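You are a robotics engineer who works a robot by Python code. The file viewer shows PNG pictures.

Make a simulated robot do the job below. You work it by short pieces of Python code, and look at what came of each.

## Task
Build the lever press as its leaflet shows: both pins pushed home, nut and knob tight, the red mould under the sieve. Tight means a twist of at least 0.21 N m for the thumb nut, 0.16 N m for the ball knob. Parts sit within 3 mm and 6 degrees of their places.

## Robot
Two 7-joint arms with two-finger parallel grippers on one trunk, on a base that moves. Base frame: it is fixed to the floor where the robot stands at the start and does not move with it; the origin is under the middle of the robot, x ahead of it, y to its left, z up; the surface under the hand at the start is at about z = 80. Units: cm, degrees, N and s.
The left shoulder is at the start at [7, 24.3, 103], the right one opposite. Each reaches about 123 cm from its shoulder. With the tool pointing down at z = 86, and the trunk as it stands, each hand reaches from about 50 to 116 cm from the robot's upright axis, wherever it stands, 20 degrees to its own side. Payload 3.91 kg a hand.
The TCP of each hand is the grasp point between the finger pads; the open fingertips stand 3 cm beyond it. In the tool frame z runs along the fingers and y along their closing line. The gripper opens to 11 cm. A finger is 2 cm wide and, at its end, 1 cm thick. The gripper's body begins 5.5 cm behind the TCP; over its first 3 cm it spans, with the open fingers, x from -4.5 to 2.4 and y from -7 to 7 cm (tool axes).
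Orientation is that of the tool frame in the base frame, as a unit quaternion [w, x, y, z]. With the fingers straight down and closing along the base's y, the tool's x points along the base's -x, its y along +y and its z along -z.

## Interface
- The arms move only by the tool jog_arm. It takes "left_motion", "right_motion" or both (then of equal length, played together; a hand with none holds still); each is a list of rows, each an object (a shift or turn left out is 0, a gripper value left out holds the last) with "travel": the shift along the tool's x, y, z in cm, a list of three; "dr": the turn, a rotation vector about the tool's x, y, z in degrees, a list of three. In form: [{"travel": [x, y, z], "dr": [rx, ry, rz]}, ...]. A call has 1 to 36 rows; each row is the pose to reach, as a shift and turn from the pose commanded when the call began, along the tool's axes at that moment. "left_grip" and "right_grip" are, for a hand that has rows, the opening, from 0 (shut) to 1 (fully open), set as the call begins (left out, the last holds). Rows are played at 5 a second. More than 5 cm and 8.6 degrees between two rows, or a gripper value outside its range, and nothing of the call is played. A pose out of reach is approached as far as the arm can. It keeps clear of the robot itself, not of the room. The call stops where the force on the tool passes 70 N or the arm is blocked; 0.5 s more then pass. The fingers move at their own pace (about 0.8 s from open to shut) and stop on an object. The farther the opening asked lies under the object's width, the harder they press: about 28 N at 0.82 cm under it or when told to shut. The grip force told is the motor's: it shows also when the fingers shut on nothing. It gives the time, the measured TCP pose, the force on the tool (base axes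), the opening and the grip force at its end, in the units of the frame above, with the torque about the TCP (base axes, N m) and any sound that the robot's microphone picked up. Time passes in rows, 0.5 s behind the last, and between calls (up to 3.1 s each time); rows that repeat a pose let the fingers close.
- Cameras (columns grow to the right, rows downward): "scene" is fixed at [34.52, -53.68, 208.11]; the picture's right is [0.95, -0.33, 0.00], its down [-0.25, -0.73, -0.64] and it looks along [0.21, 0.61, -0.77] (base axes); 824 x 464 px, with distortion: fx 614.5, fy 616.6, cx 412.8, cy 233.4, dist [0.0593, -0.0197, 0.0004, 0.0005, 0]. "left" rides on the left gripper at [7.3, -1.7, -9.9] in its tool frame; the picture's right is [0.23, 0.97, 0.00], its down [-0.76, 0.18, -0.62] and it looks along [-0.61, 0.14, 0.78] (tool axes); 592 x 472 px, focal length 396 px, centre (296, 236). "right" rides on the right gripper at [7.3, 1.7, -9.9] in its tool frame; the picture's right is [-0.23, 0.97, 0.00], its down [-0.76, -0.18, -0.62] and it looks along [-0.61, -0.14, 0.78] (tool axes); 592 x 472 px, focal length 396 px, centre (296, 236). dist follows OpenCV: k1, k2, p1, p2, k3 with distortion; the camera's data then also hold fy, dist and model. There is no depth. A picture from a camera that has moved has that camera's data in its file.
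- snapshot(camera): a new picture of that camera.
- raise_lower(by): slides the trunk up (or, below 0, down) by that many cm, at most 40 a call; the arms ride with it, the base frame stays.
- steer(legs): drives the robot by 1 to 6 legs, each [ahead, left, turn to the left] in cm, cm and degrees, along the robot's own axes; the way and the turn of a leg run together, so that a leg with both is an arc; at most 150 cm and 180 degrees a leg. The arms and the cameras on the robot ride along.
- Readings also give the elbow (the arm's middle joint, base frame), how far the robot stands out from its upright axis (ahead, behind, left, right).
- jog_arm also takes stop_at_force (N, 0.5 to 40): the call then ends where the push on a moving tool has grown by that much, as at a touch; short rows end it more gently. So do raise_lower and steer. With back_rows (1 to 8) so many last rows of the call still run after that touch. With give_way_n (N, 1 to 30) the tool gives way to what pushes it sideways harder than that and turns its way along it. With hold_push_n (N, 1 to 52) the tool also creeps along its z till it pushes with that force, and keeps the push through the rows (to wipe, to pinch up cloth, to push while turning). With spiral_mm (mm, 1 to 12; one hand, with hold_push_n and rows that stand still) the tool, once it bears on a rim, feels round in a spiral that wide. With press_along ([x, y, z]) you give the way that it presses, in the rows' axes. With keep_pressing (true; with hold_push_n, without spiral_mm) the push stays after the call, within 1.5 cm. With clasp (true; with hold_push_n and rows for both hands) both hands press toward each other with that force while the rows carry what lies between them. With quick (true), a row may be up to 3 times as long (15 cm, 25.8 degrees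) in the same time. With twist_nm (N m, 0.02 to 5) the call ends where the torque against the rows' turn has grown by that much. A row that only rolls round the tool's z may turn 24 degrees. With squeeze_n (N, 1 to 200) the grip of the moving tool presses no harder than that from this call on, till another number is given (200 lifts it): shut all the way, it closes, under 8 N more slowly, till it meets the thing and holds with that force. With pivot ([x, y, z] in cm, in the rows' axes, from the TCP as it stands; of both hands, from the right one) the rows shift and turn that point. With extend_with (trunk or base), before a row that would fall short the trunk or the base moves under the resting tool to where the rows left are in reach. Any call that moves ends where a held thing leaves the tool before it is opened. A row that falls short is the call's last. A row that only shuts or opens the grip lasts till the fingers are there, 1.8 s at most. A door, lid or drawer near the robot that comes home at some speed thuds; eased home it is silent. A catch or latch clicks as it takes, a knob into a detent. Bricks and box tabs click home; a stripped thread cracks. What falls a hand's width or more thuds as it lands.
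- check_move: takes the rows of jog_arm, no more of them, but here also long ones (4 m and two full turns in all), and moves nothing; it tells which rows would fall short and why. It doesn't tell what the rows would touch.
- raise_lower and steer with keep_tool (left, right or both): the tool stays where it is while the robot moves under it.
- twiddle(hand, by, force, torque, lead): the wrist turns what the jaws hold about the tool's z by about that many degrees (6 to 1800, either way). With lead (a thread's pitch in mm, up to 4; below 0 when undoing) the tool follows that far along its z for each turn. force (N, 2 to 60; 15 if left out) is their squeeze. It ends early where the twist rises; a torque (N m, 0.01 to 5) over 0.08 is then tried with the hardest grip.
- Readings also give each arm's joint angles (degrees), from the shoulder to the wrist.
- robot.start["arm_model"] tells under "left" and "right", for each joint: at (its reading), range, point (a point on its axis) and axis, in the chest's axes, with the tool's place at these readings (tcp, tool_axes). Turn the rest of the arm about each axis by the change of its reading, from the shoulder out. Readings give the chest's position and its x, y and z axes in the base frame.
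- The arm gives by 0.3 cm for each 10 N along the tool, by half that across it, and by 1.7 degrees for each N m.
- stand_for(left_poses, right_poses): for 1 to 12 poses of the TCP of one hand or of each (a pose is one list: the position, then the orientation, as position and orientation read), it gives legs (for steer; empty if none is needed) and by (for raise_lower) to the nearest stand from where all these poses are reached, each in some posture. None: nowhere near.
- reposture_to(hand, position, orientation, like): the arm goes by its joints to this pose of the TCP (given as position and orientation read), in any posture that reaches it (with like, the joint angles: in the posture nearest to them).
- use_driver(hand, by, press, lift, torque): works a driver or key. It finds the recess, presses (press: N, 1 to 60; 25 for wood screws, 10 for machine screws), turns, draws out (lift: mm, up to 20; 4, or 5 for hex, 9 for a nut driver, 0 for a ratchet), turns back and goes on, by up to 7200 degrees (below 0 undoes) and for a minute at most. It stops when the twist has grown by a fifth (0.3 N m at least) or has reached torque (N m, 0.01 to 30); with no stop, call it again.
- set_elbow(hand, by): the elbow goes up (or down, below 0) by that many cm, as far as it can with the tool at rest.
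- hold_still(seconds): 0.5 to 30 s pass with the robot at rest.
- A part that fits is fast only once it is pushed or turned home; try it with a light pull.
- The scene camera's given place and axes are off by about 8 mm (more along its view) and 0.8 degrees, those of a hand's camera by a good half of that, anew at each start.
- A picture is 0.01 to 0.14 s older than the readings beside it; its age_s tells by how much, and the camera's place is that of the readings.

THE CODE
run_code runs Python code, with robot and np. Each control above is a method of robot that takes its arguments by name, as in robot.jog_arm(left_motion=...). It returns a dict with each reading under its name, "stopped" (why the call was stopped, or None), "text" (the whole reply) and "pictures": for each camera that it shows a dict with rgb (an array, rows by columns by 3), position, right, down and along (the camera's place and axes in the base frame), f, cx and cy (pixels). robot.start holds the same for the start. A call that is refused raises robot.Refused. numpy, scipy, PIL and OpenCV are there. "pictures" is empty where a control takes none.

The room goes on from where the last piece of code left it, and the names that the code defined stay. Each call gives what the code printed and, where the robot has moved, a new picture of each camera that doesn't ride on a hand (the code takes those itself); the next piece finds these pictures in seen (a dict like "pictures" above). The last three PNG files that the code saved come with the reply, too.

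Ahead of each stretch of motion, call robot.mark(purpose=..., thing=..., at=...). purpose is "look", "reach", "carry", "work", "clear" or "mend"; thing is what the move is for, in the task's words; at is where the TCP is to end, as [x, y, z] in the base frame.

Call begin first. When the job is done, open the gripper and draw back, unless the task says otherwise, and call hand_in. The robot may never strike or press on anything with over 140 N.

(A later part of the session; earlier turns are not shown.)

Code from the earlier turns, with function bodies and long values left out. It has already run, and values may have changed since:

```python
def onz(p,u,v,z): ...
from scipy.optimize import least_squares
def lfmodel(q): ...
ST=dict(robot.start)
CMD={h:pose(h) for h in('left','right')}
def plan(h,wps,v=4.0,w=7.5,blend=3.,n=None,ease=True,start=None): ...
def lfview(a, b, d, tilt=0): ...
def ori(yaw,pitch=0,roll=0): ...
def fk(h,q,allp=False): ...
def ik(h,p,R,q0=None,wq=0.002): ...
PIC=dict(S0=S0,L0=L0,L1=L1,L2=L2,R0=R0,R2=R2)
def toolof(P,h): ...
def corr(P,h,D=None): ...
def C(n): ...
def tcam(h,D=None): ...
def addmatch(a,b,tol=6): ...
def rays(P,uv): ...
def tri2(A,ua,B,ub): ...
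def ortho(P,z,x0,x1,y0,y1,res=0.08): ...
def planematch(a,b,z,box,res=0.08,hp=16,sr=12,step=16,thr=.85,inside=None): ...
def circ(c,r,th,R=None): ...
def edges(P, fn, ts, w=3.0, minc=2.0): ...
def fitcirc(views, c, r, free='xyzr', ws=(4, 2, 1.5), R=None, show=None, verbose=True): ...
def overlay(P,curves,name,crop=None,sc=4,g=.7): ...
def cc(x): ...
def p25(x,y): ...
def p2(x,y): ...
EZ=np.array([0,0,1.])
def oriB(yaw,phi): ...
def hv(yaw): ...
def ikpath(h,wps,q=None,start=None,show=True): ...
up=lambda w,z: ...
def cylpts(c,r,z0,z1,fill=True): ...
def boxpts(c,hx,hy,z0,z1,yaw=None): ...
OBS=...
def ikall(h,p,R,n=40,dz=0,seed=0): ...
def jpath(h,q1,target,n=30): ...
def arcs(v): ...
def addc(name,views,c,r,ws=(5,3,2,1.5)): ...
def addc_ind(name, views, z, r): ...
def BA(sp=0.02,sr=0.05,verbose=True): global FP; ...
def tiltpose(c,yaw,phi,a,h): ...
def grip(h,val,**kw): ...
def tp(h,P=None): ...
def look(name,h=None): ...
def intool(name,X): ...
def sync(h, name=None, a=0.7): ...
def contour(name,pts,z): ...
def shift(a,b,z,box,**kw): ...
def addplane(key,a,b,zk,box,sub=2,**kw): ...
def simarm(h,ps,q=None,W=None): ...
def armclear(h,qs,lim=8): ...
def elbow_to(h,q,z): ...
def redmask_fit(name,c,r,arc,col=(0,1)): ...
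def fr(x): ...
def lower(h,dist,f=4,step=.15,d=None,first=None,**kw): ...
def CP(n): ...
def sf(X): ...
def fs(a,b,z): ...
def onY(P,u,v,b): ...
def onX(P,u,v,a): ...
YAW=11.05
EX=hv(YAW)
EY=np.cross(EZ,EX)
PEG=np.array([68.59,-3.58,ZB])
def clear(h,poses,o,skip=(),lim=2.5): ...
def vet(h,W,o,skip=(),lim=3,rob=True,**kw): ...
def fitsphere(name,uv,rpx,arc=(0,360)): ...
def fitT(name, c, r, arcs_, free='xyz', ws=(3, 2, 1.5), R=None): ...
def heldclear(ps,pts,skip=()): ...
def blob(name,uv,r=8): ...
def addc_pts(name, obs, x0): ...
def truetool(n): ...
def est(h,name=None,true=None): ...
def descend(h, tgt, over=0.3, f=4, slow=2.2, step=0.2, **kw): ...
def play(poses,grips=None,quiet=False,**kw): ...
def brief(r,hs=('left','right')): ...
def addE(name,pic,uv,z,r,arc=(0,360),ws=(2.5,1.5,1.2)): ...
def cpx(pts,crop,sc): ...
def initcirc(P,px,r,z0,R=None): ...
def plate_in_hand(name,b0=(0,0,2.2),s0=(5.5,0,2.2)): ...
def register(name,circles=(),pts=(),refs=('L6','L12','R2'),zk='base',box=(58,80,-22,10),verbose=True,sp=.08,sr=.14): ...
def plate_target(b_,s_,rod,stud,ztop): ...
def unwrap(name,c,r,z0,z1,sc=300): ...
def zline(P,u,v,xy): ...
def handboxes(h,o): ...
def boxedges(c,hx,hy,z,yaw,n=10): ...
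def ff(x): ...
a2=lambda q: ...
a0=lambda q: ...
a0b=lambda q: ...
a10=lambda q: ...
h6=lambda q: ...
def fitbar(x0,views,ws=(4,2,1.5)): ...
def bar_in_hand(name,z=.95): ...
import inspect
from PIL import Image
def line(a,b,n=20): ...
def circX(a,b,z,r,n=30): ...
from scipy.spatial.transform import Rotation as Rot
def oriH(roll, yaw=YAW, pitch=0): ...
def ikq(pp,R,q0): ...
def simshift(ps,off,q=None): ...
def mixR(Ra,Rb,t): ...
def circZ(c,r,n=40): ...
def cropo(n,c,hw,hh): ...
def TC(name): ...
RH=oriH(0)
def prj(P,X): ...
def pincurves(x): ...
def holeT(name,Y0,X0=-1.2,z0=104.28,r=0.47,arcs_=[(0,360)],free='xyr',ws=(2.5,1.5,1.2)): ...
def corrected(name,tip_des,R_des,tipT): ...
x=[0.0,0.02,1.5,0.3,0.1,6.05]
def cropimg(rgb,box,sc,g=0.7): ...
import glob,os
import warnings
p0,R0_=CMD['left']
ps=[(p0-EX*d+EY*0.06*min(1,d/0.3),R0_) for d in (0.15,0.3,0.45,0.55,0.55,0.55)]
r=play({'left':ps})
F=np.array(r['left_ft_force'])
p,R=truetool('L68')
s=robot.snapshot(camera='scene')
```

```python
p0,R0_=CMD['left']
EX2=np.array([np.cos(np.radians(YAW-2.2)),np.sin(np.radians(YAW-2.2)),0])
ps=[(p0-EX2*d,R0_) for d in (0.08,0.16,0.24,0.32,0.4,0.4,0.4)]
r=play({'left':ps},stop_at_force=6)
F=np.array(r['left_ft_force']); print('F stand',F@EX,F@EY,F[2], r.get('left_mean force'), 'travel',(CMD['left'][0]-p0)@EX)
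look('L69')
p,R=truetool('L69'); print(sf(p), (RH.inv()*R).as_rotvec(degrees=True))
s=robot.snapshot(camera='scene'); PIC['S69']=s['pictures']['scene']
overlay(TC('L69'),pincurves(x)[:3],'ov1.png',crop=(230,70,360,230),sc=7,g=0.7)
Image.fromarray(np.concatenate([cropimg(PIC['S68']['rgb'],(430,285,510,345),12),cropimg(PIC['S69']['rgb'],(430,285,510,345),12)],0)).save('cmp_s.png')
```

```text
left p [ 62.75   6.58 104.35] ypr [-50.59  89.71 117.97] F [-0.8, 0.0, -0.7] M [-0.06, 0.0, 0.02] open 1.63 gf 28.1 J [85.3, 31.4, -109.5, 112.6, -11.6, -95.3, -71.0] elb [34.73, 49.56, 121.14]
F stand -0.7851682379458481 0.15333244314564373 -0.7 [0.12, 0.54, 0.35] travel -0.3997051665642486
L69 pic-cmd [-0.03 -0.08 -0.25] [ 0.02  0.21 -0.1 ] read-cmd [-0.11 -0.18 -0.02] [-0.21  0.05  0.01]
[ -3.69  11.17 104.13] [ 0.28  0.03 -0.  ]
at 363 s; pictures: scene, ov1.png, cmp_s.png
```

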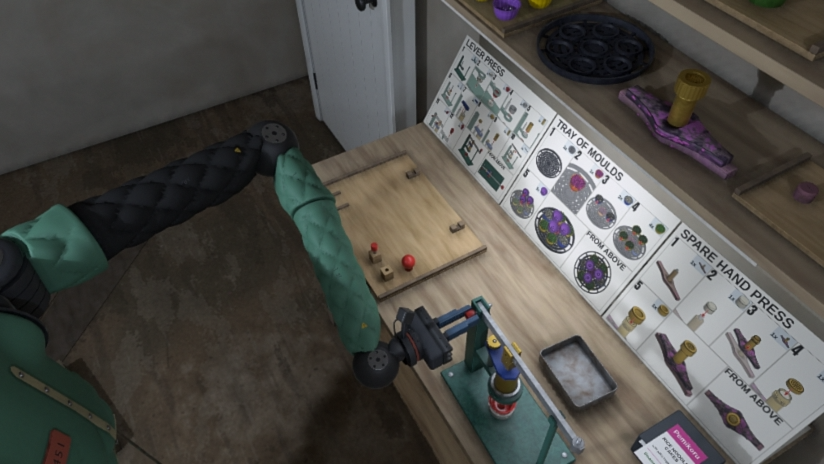

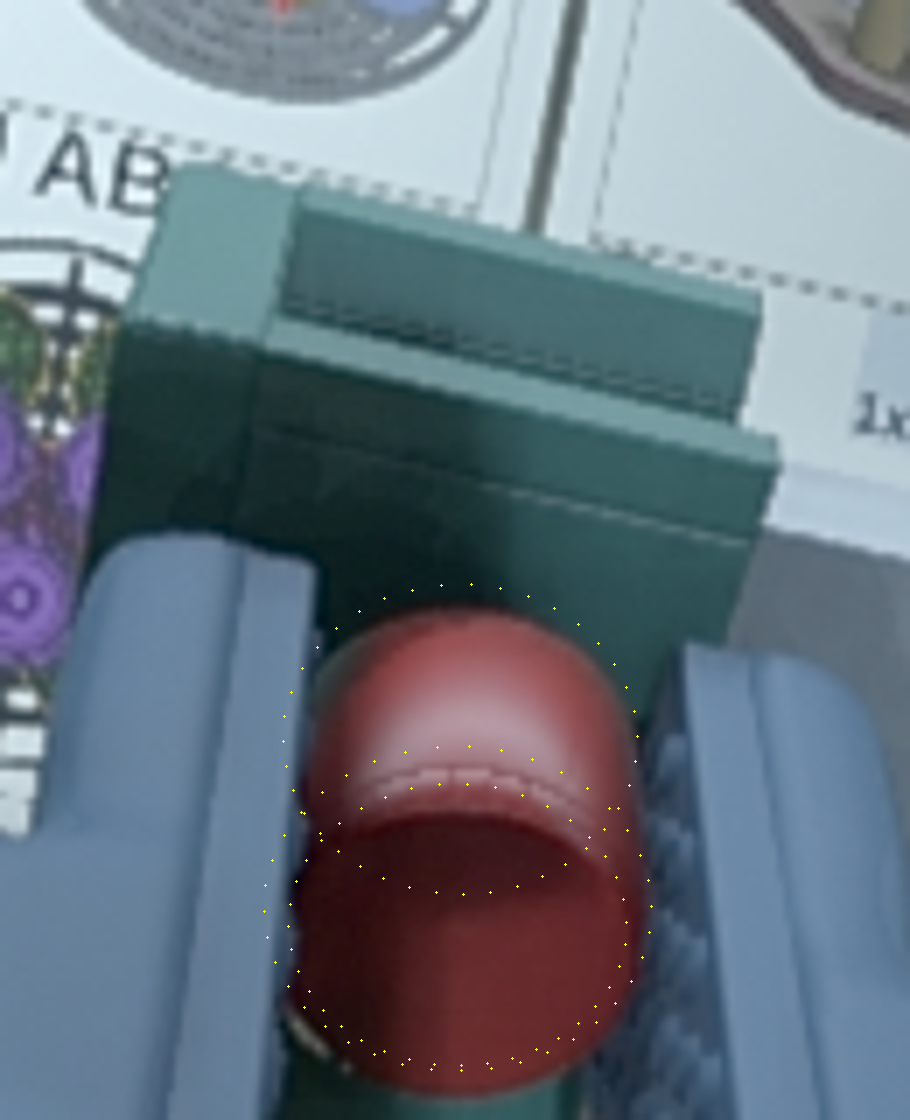

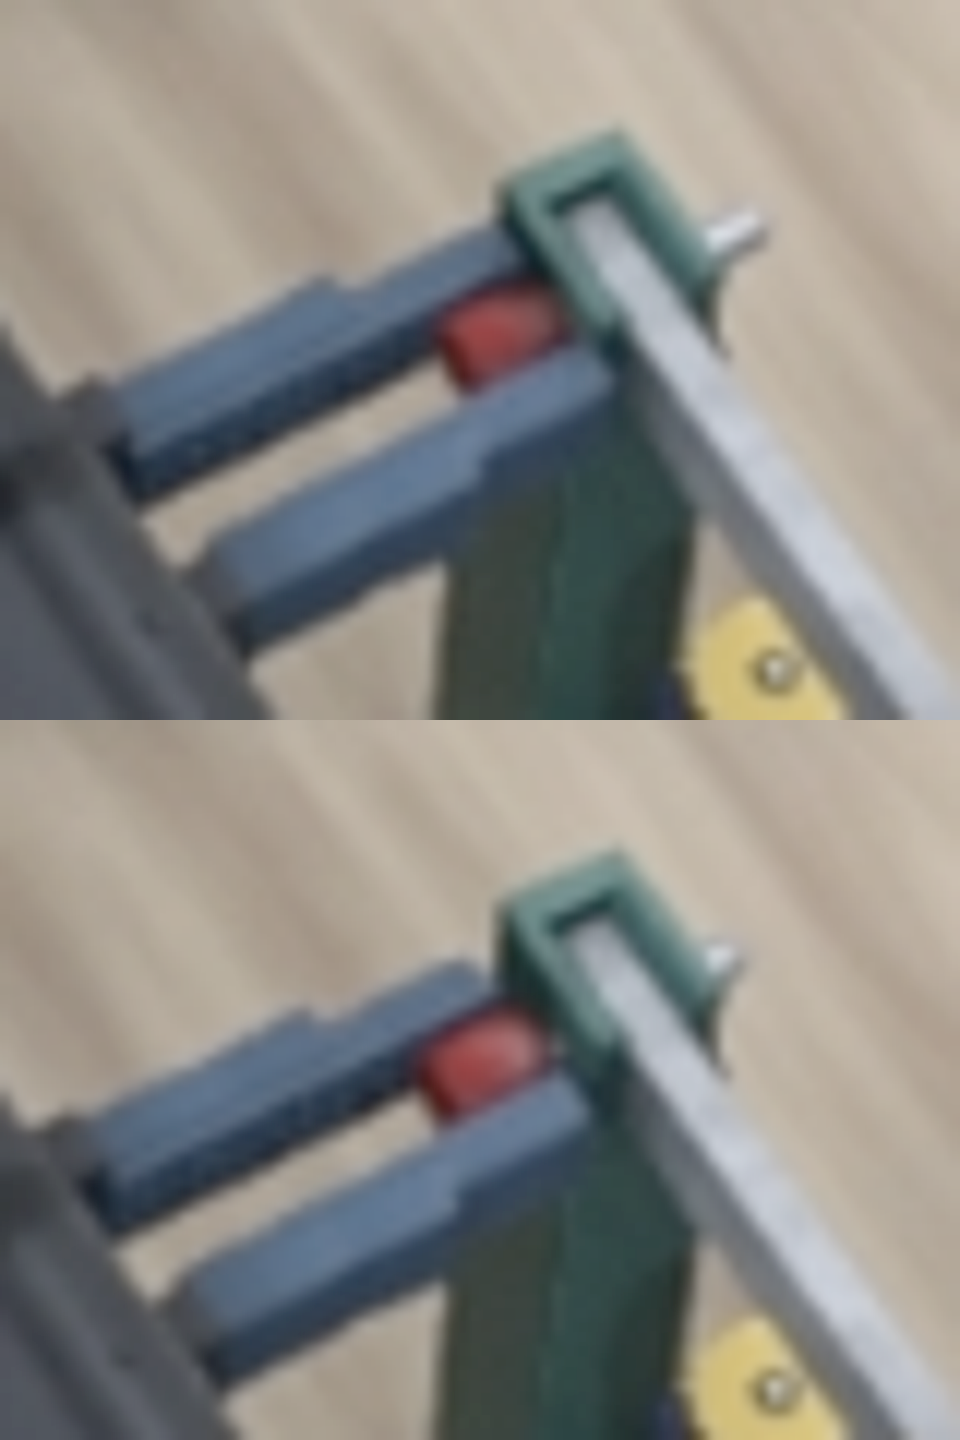

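```python
import cv2
def gray(a): return cv2.cvtColor(a,cv2.COLOR_RGB2GRAY).astype(np.float32)
def track(A,B,uv,hw=6,sr=9):
    a=gray(A);b=gray(B); k=6
    u,v=int(round(uv[0])),int(round(uv[1]))
    ta=cv2.resize(a[v-hw:v+hw+1,u-hw:u+hw+1],None,fx=k,fy=k,interpolation=cv2.INTER_CUBIC)
    sb=b[v-hw-sr:v+hw+sr+1,u-hw-sr:u+hw+sr+1]
    tb=cv2.resize(sb,None,fx=k,fy=k,interpolation=cv2.INTER_CUBIC)
    m=cv2.matchTemplate(tb,ta,cv2.TM_CCOEFF_NORMED); _,mx,_,loc=cv2.minMaxLoc(m)
    return np.array(loc)/k-sr,mx
obsS=[]
for nm,uv,z in [('scrNL',(447,377.5),81.3),('scrFR',(564,455),81.3),('nut',(491.5,343),100.4),('post',(475,305),106),('boss',(579,443),105.5),('ring',(502,392),93)]:
    d,mx=track(PIC['S64']['rgb'],PIC['S69']['rgb'],uv,hw=3 if nm=='scrFR' else 4,sr=5 if nm=='scrFR' else 8)
    P=C('S64'); X0=onz(P,uv[0],uv[1],z); X1=onz(P,uv[0]+d[0],uv[1]+d[1],z)
    print(nm,d.round(2),round(mx,2),sf(X0).round(1),(sf(X1)-sf(X0)).round(2)); obsS.append((X0,X1))
for nm,uv,z in [('scrNL',(249,158),81.3),('scrFL',(238,215.5),81.3),('mould',(201,235),84.5)]:
    d,mx=track(PIC['R37']['rgb'],PIC['R39']['rgb'],uv,hw=5,sr=9)
    X0=onz(C('R37'),uv[0],uv[1],z); X1=onz(C('R37'),uv[0]+d[0],uv[1]+d[1],z)
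    print('R',nm,d.round(2),round(mx,2),sf(X0).round(1),(sf(X1)-sf(X0)).round(2)); obsS.append((X0,X1))
A=np.array([a[:2] for a,b in obsS]);B=np.array([b[:2] for a,b in obsS])
def rig(x,A): 
    c,s_=np.cos(np.radians(x[2])),np.sin(np.radians(x[2])); return (A-PEG[:2])@np.array([[c,s_],[-s_,c]])+PEG[:2]+x[:2]
so=least_squares(lambda x:(rig(x,A)-B).ravel(),[0,0,0],loss='soft_l1',f_scale=0.05); print(so.x,so.fun.round(2))
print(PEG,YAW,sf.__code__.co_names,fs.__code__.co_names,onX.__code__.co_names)
```

```text
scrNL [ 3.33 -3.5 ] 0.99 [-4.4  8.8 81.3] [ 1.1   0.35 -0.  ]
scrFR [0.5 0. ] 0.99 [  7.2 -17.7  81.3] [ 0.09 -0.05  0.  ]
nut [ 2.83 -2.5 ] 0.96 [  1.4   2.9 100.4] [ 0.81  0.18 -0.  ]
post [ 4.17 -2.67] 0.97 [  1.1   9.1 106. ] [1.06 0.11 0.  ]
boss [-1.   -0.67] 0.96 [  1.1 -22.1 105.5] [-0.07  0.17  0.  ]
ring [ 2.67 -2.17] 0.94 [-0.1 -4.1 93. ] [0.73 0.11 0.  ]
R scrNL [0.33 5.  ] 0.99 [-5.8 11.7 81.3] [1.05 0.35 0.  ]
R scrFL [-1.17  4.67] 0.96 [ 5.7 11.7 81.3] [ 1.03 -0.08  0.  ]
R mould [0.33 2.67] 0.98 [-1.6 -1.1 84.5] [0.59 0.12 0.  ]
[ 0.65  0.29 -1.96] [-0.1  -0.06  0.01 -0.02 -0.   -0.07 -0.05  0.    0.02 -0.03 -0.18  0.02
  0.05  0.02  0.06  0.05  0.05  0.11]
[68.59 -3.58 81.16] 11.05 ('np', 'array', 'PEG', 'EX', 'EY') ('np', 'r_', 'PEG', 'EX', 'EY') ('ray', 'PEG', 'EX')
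at 363 s; pictures: none, as the robot has not moved
```

```python
OLD=dict(PEG=PEG.copy(),YAW=YAW,EX=EX.copy(),EY=EY.copy())
STANDOBS=['post','ring','stud','rest','mould','sieve','barrel','rod','plate','nut','fork','lever']
def movestand(dX,dY,dyaw):
    global PEG,YAW,EX,EY,RH
    loc={k:np.array([sf(p) for p in OBS[k]]) for k in STANDOBS}
    PEG=PEG+dX*EX+dY*EY; YAW=YAW+dyaw
    EX=np.array([np.cos(np.radians(YAW)),np.sin(np.radians(YAW)),0]); EY=np.array([-EX[1],EX[0],0])
    for k in STANDOBS: OBS[k]=np.array([fs(*p) for p in loc[k]])
    RH=oriH(0,YAW)
movestand(0.62,0.135,-2.1); print(PEG,YAW)
P=C('L69')
cv=[circX(-1.2,11.04,104.27,0.47),line(fs(-1.2,9.76,106.03),fs(-1.2,12.97,106.03)),line(fs(-1.2,9.76,103),fs(-1.2,9.76,106)),line(fs(-1.2,12.97,103),fs(-1.2,12.97,106)),circX(-1.3,0.07,104.22,0.47)]
overlay(P,cv,'ov1.png',crop=(230,70,592,300),sc=4,g=0.7)
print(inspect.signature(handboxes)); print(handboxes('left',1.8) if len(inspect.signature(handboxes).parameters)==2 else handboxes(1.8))
qr=np.array(ST['right_joint angles'],float)
for yw in (YAW+90,YAW-90):
    for q0 in (qr,[60,30,60,100,-90,90,-100],[60,30,60,100,-90,90,100]):
        o=ik('right',fs(-0.05,5.5,106.4),ori(yw),np.array(q0,float)); qq=o[0] if isinstance(o,tuple) else o
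        P_,Q_,pts=fk('right',qq,True); print(round(yw),np.round(qq).astype(int),round(np.linalg.norm(P_-fs(-0.05,5.5,106.4)),2),np.round(pts[3]))
print(CMD['right'][0],CMD['right'][1].as_matrix().round(2))
```

```text
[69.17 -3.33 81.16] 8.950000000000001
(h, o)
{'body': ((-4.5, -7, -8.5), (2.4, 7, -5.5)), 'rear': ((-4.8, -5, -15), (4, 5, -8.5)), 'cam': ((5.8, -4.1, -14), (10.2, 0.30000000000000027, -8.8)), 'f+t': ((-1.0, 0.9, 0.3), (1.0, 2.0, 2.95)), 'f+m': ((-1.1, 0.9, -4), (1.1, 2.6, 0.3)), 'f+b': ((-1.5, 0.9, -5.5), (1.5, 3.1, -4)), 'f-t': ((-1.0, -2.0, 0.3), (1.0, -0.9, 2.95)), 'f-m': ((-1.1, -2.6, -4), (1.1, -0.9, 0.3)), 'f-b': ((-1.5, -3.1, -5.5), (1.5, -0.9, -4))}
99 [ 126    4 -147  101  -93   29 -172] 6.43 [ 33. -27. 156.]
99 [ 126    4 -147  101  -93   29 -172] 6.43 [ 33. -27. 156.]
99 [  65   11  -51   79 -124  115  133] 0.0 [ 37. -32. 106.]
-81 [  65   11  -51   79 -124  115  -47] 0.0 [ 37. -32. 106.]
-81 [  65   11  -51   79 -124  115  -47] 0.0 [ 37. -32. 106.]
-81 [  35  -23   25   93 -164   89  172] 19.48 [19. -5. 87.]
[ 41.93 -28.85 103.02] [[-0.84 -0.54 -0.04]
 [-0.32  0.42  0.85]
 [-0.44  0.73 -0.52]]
at 363 s; pictures: ov1.png
```

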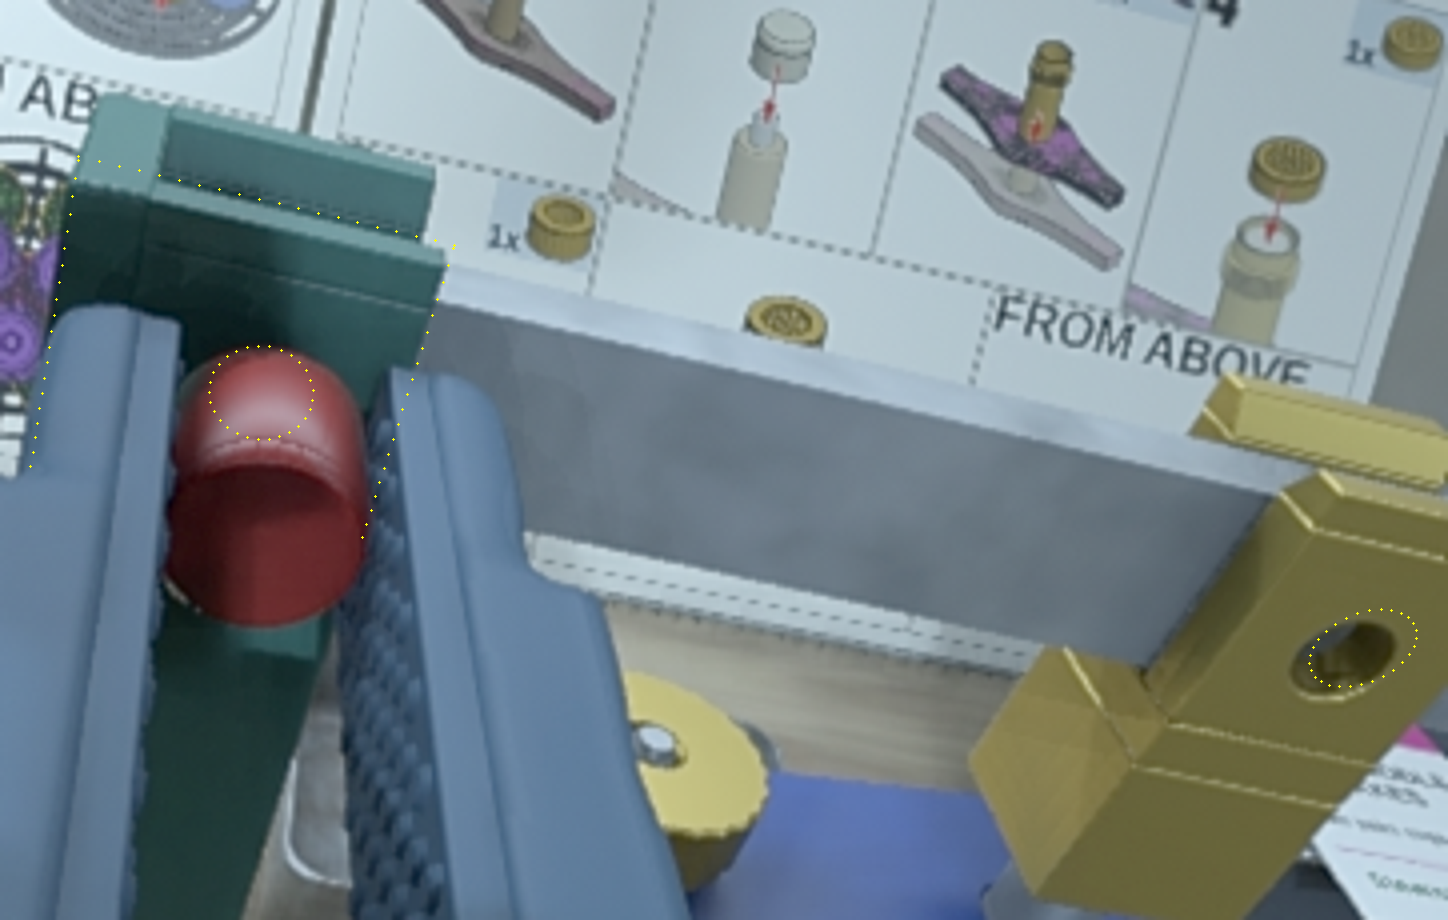

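```python
def handpts(h,pose_,o):
    p,R=pose_; out=[]
    for k,(a,b) in handboxes(h,o).items():
        g=np.stack(np.meshgrid(*[np.linspace(a[i],b[i],max(2,int((b[i]-a[i])/1.2)+1)) for i in range(3)]),-1).reshape(-1,3)
        out.append(p+R.apply(g))
    # wrist ball
    t=np.random.RandomState(0).randn(200,3); t=t/np.linalg.norm(t,axis=1)[:,None]*5
    out.append(p+R.apply([0,0,-19])+t)
    return np.concatenate(out)
OBS['lhand']=handpts('left',CMD['left'],1.8)
pr0,Rr0=CMD['right']
for th in (15,25):
    RS=ori(YAW-90)*Rot.from_euler('y',th,degrees=True)
    tipS=fs(-0.05,5.3,103.85)   # fingertip centre
    pS=tipS-RS.apply([0,0,2.93])
    WS=[(np.array([55,-15,115.]),mixR(Rr0,RS,0.6)),(pS+EZ*8-EY*1.0,RS),(pS+EZ*3.6,RS)]
    print('tilt',th,sf(pS))
    vet('right',WS+[(pS,RS)],3.6,skip=('rhand',),lim=5)
```

```text
tilt 15 [ -0.05   4.54 106.68]
clear 20 {'post': (3.44, 'f+t', 19), 'fork': (2.47, 'f-m', 19), 'lever': (1.35, 'f+t', 19), 'lhand': (2.47, 'f-t', 18), 'stud': (3.64, 'f+t', 19), 'rod': (4.29, 'f+t', 19), 'nut': (3.2, 'f+t', 19), 'plate': (4.56, 'f-t', 19)}
arm {'rhand': (-6.7, 10)} end q [  60.   11.  -41.   82. -119.  112.  -48.] elbow [ 35. -33. 102.]
every row is in reach
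tilt 25 [ -0.05   4.06 106.51]
clear 20 {'post': (3.5, 'f+t', 18), 'fork': (1.93, 'f-m', 19), 'lever': (1.35, 'f+t', 19), 'lhand': (2.51, 'f-t', 18), 'stud': (3.49, 'f+t', 19), 'rod': (4.24, 'f+t', 19), 'nut': (3.03, 'f+t', 19), 'plate': (4.4, 'f+t', 19)}
arm {'rhand': (-6.9, 10)} end q [  56.   10.  -34.   82. -117.  110.  -50.] elbow [ 34. -32.  99.]
every row is in reach
at 363 s; pictures: scene
```

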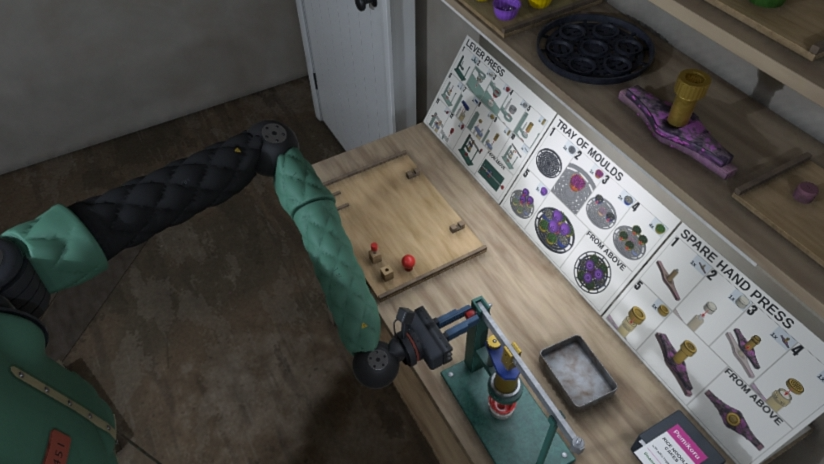

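```python
del OBS['rhand']
RS=ori(YAW-90)*Rot.from_euler('y',18,degrees=True)
tipS=fs(-0.05,5.3,103.85); pS=tipS-RS.apply([0,0,2.93])
WS=[(np.array([55,-15,115.5]),mixR(Rr0,RS,0.6)),(pS+EZ*8-EY*1.0,RS),(pS+EZ*3.6,RS)]
vet('right',WS,3.6,lim=4)
psR=plan('right',WS)
p0,R0_=CMD['left']
headback=p0+R0_.apply([0,0.02,1.23])
R1=Rot.from_euler('z',-2.1-0.3,degrees=True)*R0_
p1=headback-R1.apply([0,0,2.93+0.55])
n=len(psR)
psL=[(p0+(p1-p0)*a,mixR(R0_,R1,a)) for a in np.clip((np.arange(n)-2)/6,0,1)]
robot.mark(purpose='mend',thing='steady the press by its lever with the right hand; left fingertips behind the pin head',at=[float(v) for v in pS])
r=play({'left':psL,'right':psR},{'left':0.26,'right':0.33})
look('R40'); look('L70')
for n_ in ['R40','L70']:
    Image.fromarray(cropimg(PIC[n_]['rgb'],(0,0,592,400),2,0.7)).save(n_+'_v.png')
```

```text
clear 19 {'fork': (3.53, 'f-t', 18), 'lever': (2.23, 'f+t', 18), 'post': (3.83, 'f+t', 18), 'lhand': (3.36, 'f-t', 18)}
arm {} end q [  61.   10.  -37.   82. -118.  114.  -48.] elbow [ 36. -32. 103.]
every row is in reach
left p [ 60.55   6.27 104.36] ypr [-32.37  89.59 138.63] F [1.3, 1.0, -0.3] M [0.0, 0.01, -0.01] open 2.84 gf 0.0 J [85.4, 32.2, -110.0, 116.1, -12.9, -95.9, -71.4] elb [34.46, 49.95, 121.49]
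right p [ 68.46   0.88 110.32] ypr [-81.24  18.04  -0.17] F [-0.5, -0.7, -0.3] M [0.07, -0.04, 0.01] open 3.59 gf 0.0 J [70.7, 19.8, -55.9, 82.4, -100.7, 99.7, -43.0] elb [36.82, -39.77, 111.22]
R40 pic-cmd [0.13 0.01 0.05] [ 0.09  0.06 -0.26] read-cmd [ 0.02 -0.12  0.08] [ 0.02  0.17 -0.14]
L70 pic-cmd [-0.21 -0.16 -0.03] [-0.15  0.03 -0.02] read-cmd [-0.08 -0.16 -0.  ] [-0.19 -0.11 -0.03]
at 368 s; pictures: scene, R40_v.png, L70_v.png
```

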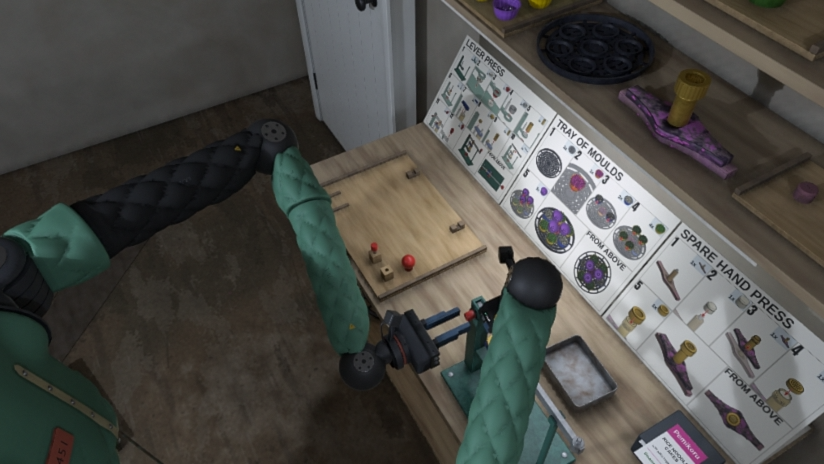

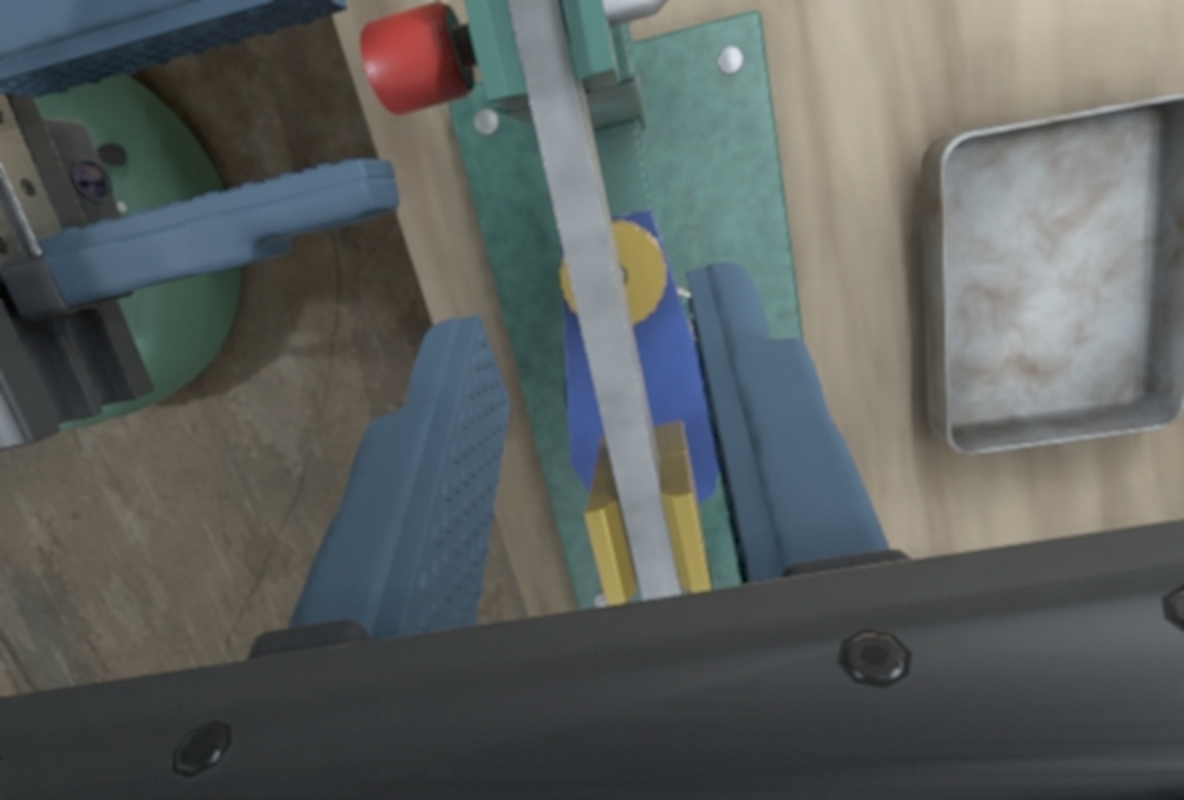

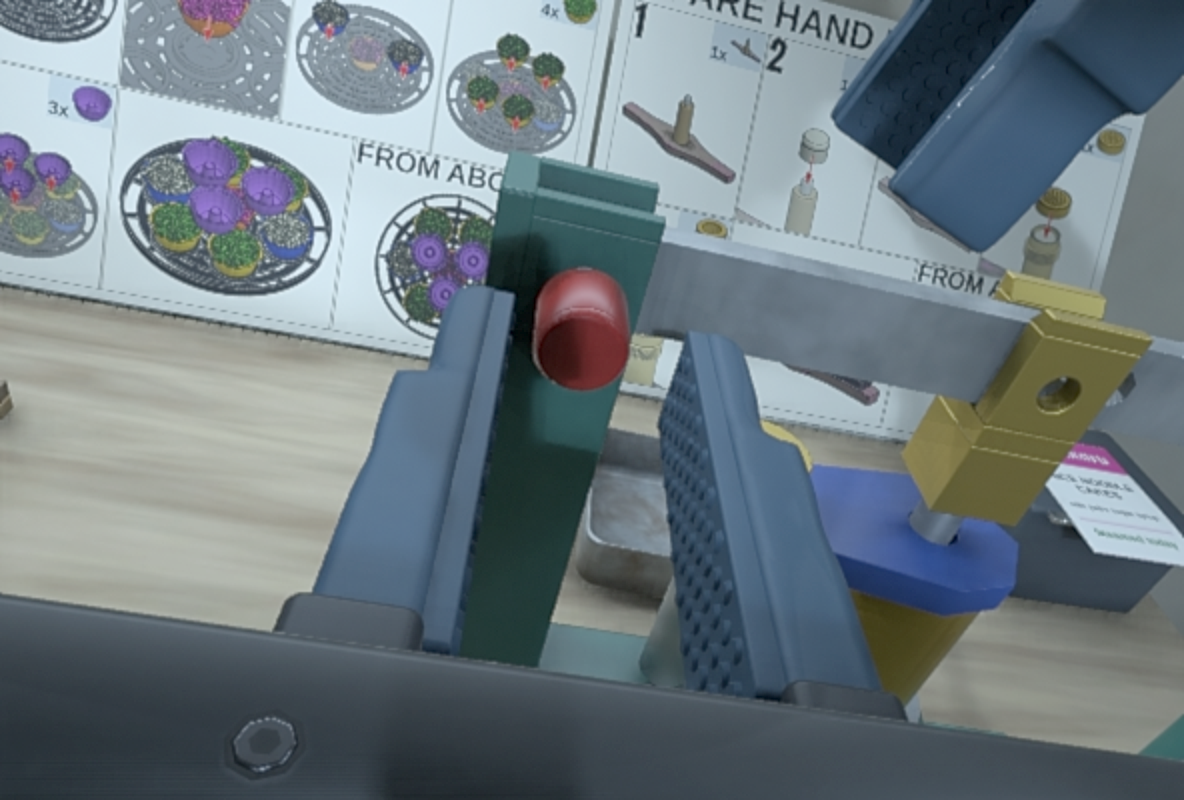

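```python
def edgepts(P,fn,ts,w=3): return edges(P,fn,ts,w)
P=C('R40'); p,R=truetool('R40'); print('TCP',sf(p), (RS.inv()*R).as_rotvec(degrees=True))
g=gray(PIC['R40']['rgb'])
rgb=PIC['R40']['rgb'].astype(float)
for v in (20,40,60,80,100,170,185,200,260,280):
    # scan row for the lever's top face (grey)
    uc=int(268+(330-268)*v/297); us=np.arange(uc-24,uc+25)
    row=rgb[v-1:v+2,us].mean(0); d=np.linalg.norm(np.gradient(row,axis=0),axis=1)
    def pk(m):
        i=np.where(m)[0][np.argmax(d[m])]; a,b,c=d[i-1:i+2]; return us[i]+0.5*(a-c)/(a-2*b+c)
    ul=pk((us>uc-17)&(us<uc-7)); ur=pk((us>uc+7)&(us<uc+17))
    Xl=onz(P,ul,v,105.37); Xr=onz(P,ur,v,105.37)
    print(v,round(ul,1),round(ur,1),sf(Xl).round(2),sf(Xr).round(2),'mid tool',R.inv().apply((Xl+Xr)/2-p).round(2))
T=dict(tcam('right')); T['rgb']=PIC['R40']['rgb']
o=3.59/2
cv=[line(np.array([0.95,s_*o,2.93]),np.array([0.95,s_*o,-3]),25) for s_ in (-1,1)]+[line(np.array([0.95,s_*o,2.93]),np.array([-0.95,s_*o,2.93]),10) for s_ in (-1,1)]
overlay(T,cv,'ov1.png',crop=(190,110,420,320),sc=5,g=0.8)
```

```text
TCP [  0.08   4.38 110.29] [-0.04  0.09  0.26]
20 257.4 282.2 [ -0.37  10.62 105.37] [  0.52  10.42 105.37] mid tool [ 4.3  -0.02  6.58]
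40 262.5 286.7 [ -0.35   9.93 105.37] [  0.54   9.73 105.37] mid tool [ 3.65 -0.    6.37]
60 266.3 294.9 [ -0.38   9.24 105.37] [  0.69   9.   105.37] mid tool [2.97 0.06 6.15]
80 271.0 298.9 [ -0.37   8.51 105.37] [  0.69   8.27 105.37] mid tool [2.28 0.07 5.92]
100 275.7 302.9 [ -0.36   7.75 105.37] [  0.69   7.52 105.37] mid tool [1.57 0.08 5.69]
170 291.3 317.1 [ -0.36   4.92 105.37] [  0.69   4.7  105.37] mid tool [-1.12  0.09  4.81]
185 294.9 320.5 [ -0.35   4.26 105.37] [  0.71   4.05 105.37] mid tool [-1.74  0.11  4.61]
200 298.2 323.1 [ -0.36   3.59 105.37] [  0.69   3.38 105.37] mid tool [-2.38  0.1   4.4 ]
260 312.0 332.1 [ -0.34   0.71 105.37] [  0.56   0.55 105.37] mid tool [-5.09  0.05  3.51]
280 316.5 336.3 [ -0.34  -0.32 105.37] [  0.56  -0.48 105.37] mid tool [-6.07  0.06  3.19]
at 368 s; pictures: ov1.png
```

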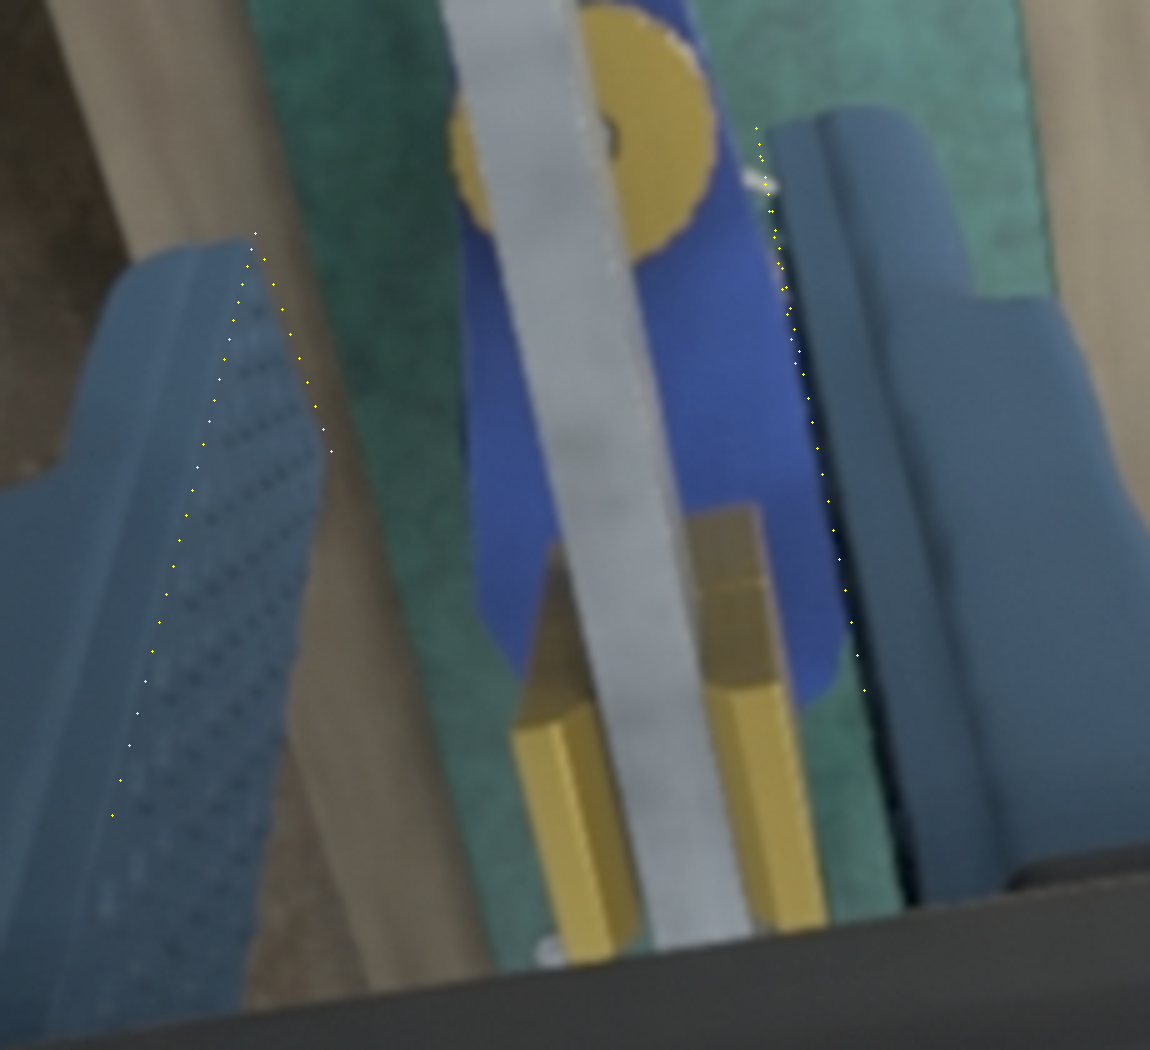

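```python
pr,Rr=CMD['right']
psR=[(pr-EZ*d,Rr) for d in (0.6,1.6,2.6,3.3,3.65)]
robot.mark(purpose='mend',thing='steady the press by its lever',at=[float(v) for v in psR[-1][0]])
r=play({'left':[CMD['left']]*5,'right':psR},{'left':0.0})
r=grip('right',0.0)
look('R41'); look('L71')
for n_ in ['R41','L71']:
    Image.fromarray(cropimg(PIC[n_]['rgb'],(0,0,592,400),2,0.7)).save(n_+'_v.png')
p,R=truetool('L71'); print(sf(p), (RH.inv()*R).as_rotvec(degrees=True))
```

```text
left p [ 60.61   6.13 104.22] ypr [-40.46  89.77 130.46] F [-0.3, -0.4, 0.2] M [-0.02, 0.02, 0.01] open 0.01 gf 21.9 J [85.4, 32.1, -110.0, 116.0, -12.8, -95.9, -71.4] elb [34.55, 50.16, 121.62]
right p [ 68.47   0.85 106.6 ] ypr [-81.24  18.04  -0.17] F [0.8, 0.5, -0.2] M [-0.02, 0.02, -0.04] open 3.59 gf 0.0 J [68.8, 20.2, -57.1, 82.4, -101.8, 97.5, -44.0] elb [35.99, -39.93, 109.65]
right p [ 68.49   0.83 106.65] ypr [-80.97  18.13  -0.04] F [0.6, -0.5, 0.5] M [0.0, -0.04, 0.13] open 0.91 gf 28.1 J [68.8, 20.2, -57.1, 82.3, -101.7, 97.6, -44.2] elb [36.27, -39.98, 110.01]
R41 pic-cmd [ 0.03 -0.05  0.07] [ 0.18  0.07 -0.  ] read-cmd [ 0.05 -0.17  0.06] [0.12 0.06 0.09]
L71 pic-cmd [ 0.09 -0.08 -0.04] [-0.03  0.01 -0.01] read-cmd [-0.02 -0.3  -0.14] [-0.2   0.05 -0.03]
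[ -6.84  10.88 104.32] [ 0.07  0.22 -0.09]
at 370 s; pictures: scene, R41_v.png, L71_v.png
```

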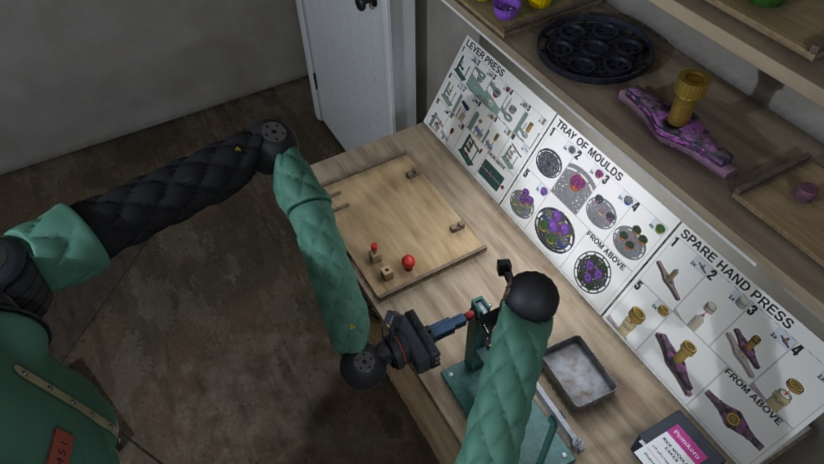

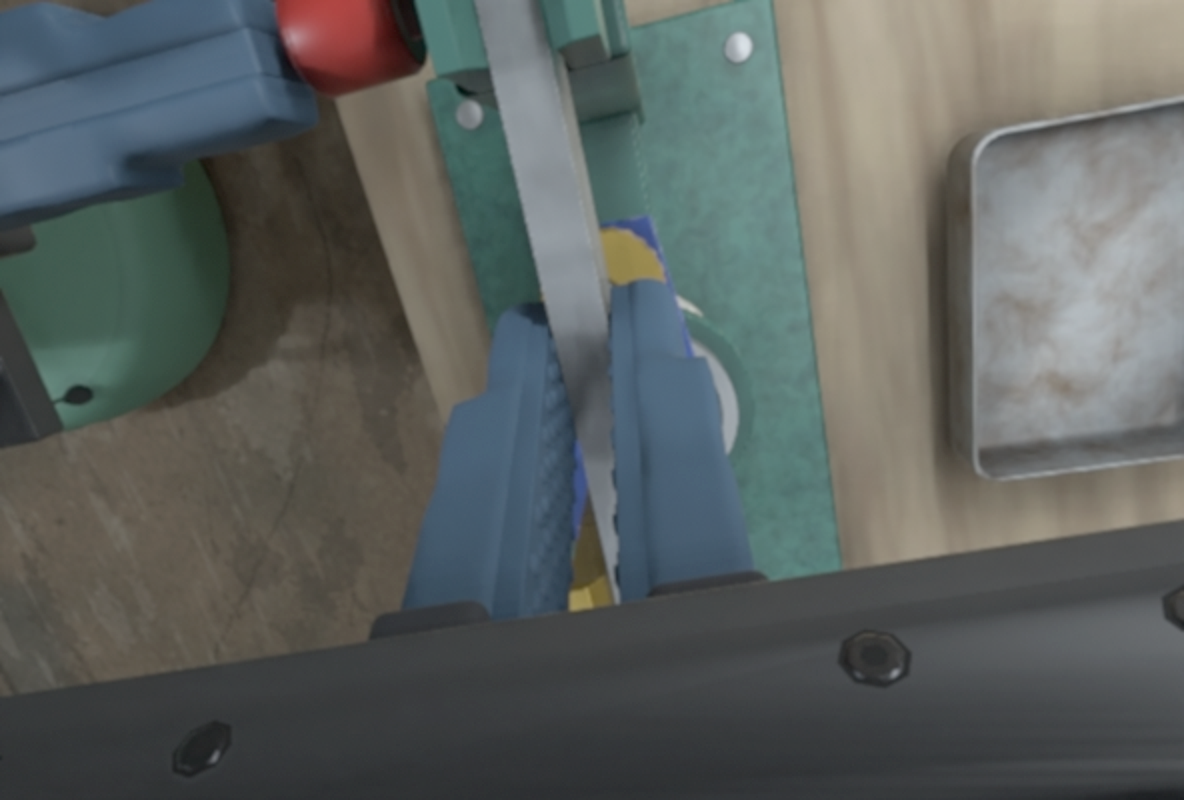

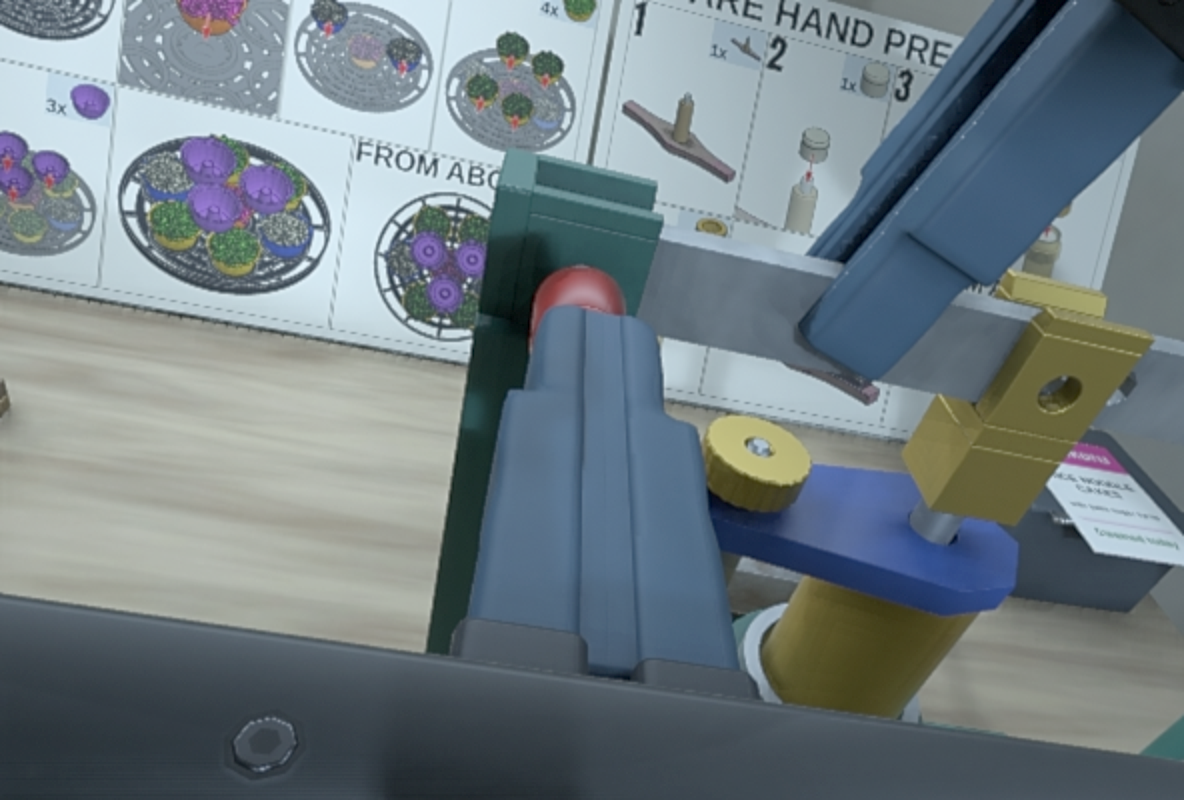

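```python
p0,R0_=CMD['left']; pr,Rr=CMD['right']
robot.mark(purpose='work',thing='push the post pin home',at=[float(v) for v in p0+0.95*EX])
ds=[0.2,0.45,0.65,0.85,1.0,1.15,1.3,1.45,1.6,1.75,1.9,2.05,2.2,2.35]
psL=[(p0+EX*d+EY*0.2*min(1,d/0.45),R0_) for d in ds]
psR=[(pr-EX*0.25*np.clip((d-1.0)/0.7,0,1),Rr) for d in ds]
r=play({'left':psL,'right':psR},stop_at_force=33)
for h in ('left','right'):
    F=np.array(r[h+'_ft_force']); print(h,'F stand',round(F@EX,1),round(F@EY,1),F[2])
print('heard',r.get('heard'),'travel',(CMD['left'][0]-p0)@EX,(CMD['right'][0]-pr)@EX)
look('R42'); look('L72')
for n_ in ['R42','L72']:
    Image.fromarray(cropimg(PIC[n_]['rgb'],(0,0,592,400),2,0.7)).save(n_+'_v.png')
p,R=truetool('L72'); print(sf(p), (RH.inv()*R).as_rotvec(degrees=True))
```

```text
STOPPED: stopped in row 14 (left hand): the force on the tool changed by as much as was asked; the commanded pose now lies on the row's line, as far along as the tool got
left p [ 61.64   6.62 104.25] ypr [-40.46  89.77 130.46] F [-2.8, -0.7, -0.2] M [0.03, 0.0, 0.0] open 0.01 gf 21.9 J [86.1, 32.2, -110.5, 114.9, -12.4, -94.6, -70.8] elb [34.64, 50.2, 121.74]
right p [ 68.62   0.83 106.71] ypr [-81.08  18.26   0.28] F [-1.2, 1.0, 2.2] M [0.1, 0.11, -0.08] open 0.91 gf 28.0 J [68.9, 20.2, -57.1, 82.2, -101.8, 97.4, -44.2] elb [36.39, -39.92, 109.71]
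left F stand -2.9 -0.3 -0.2
right F stand -1.0 1.2 2.2
heard None travel 0.999999999999999 0.0
R42 pic-cmd [ 0.27 -0.14  0.1 ] [ 0.15 -0.15 -0.08] read-cmd [ 0.18 -0.17  0.12] [ 0.3  -0.23 -0.12]
L72 pic-cmd [ 0.18 -0.19 -0.21] [-0.04  0.04 -0.15] read-cmd [ 0.05 -0.17 -0.11] [-0.12  0.06  0.05]
[ -5.77  10.96 104.15] [-0.07  0.19 -0.1 ]
at 374 s; pictures: scene, R42_v.png, L72_v.png
```

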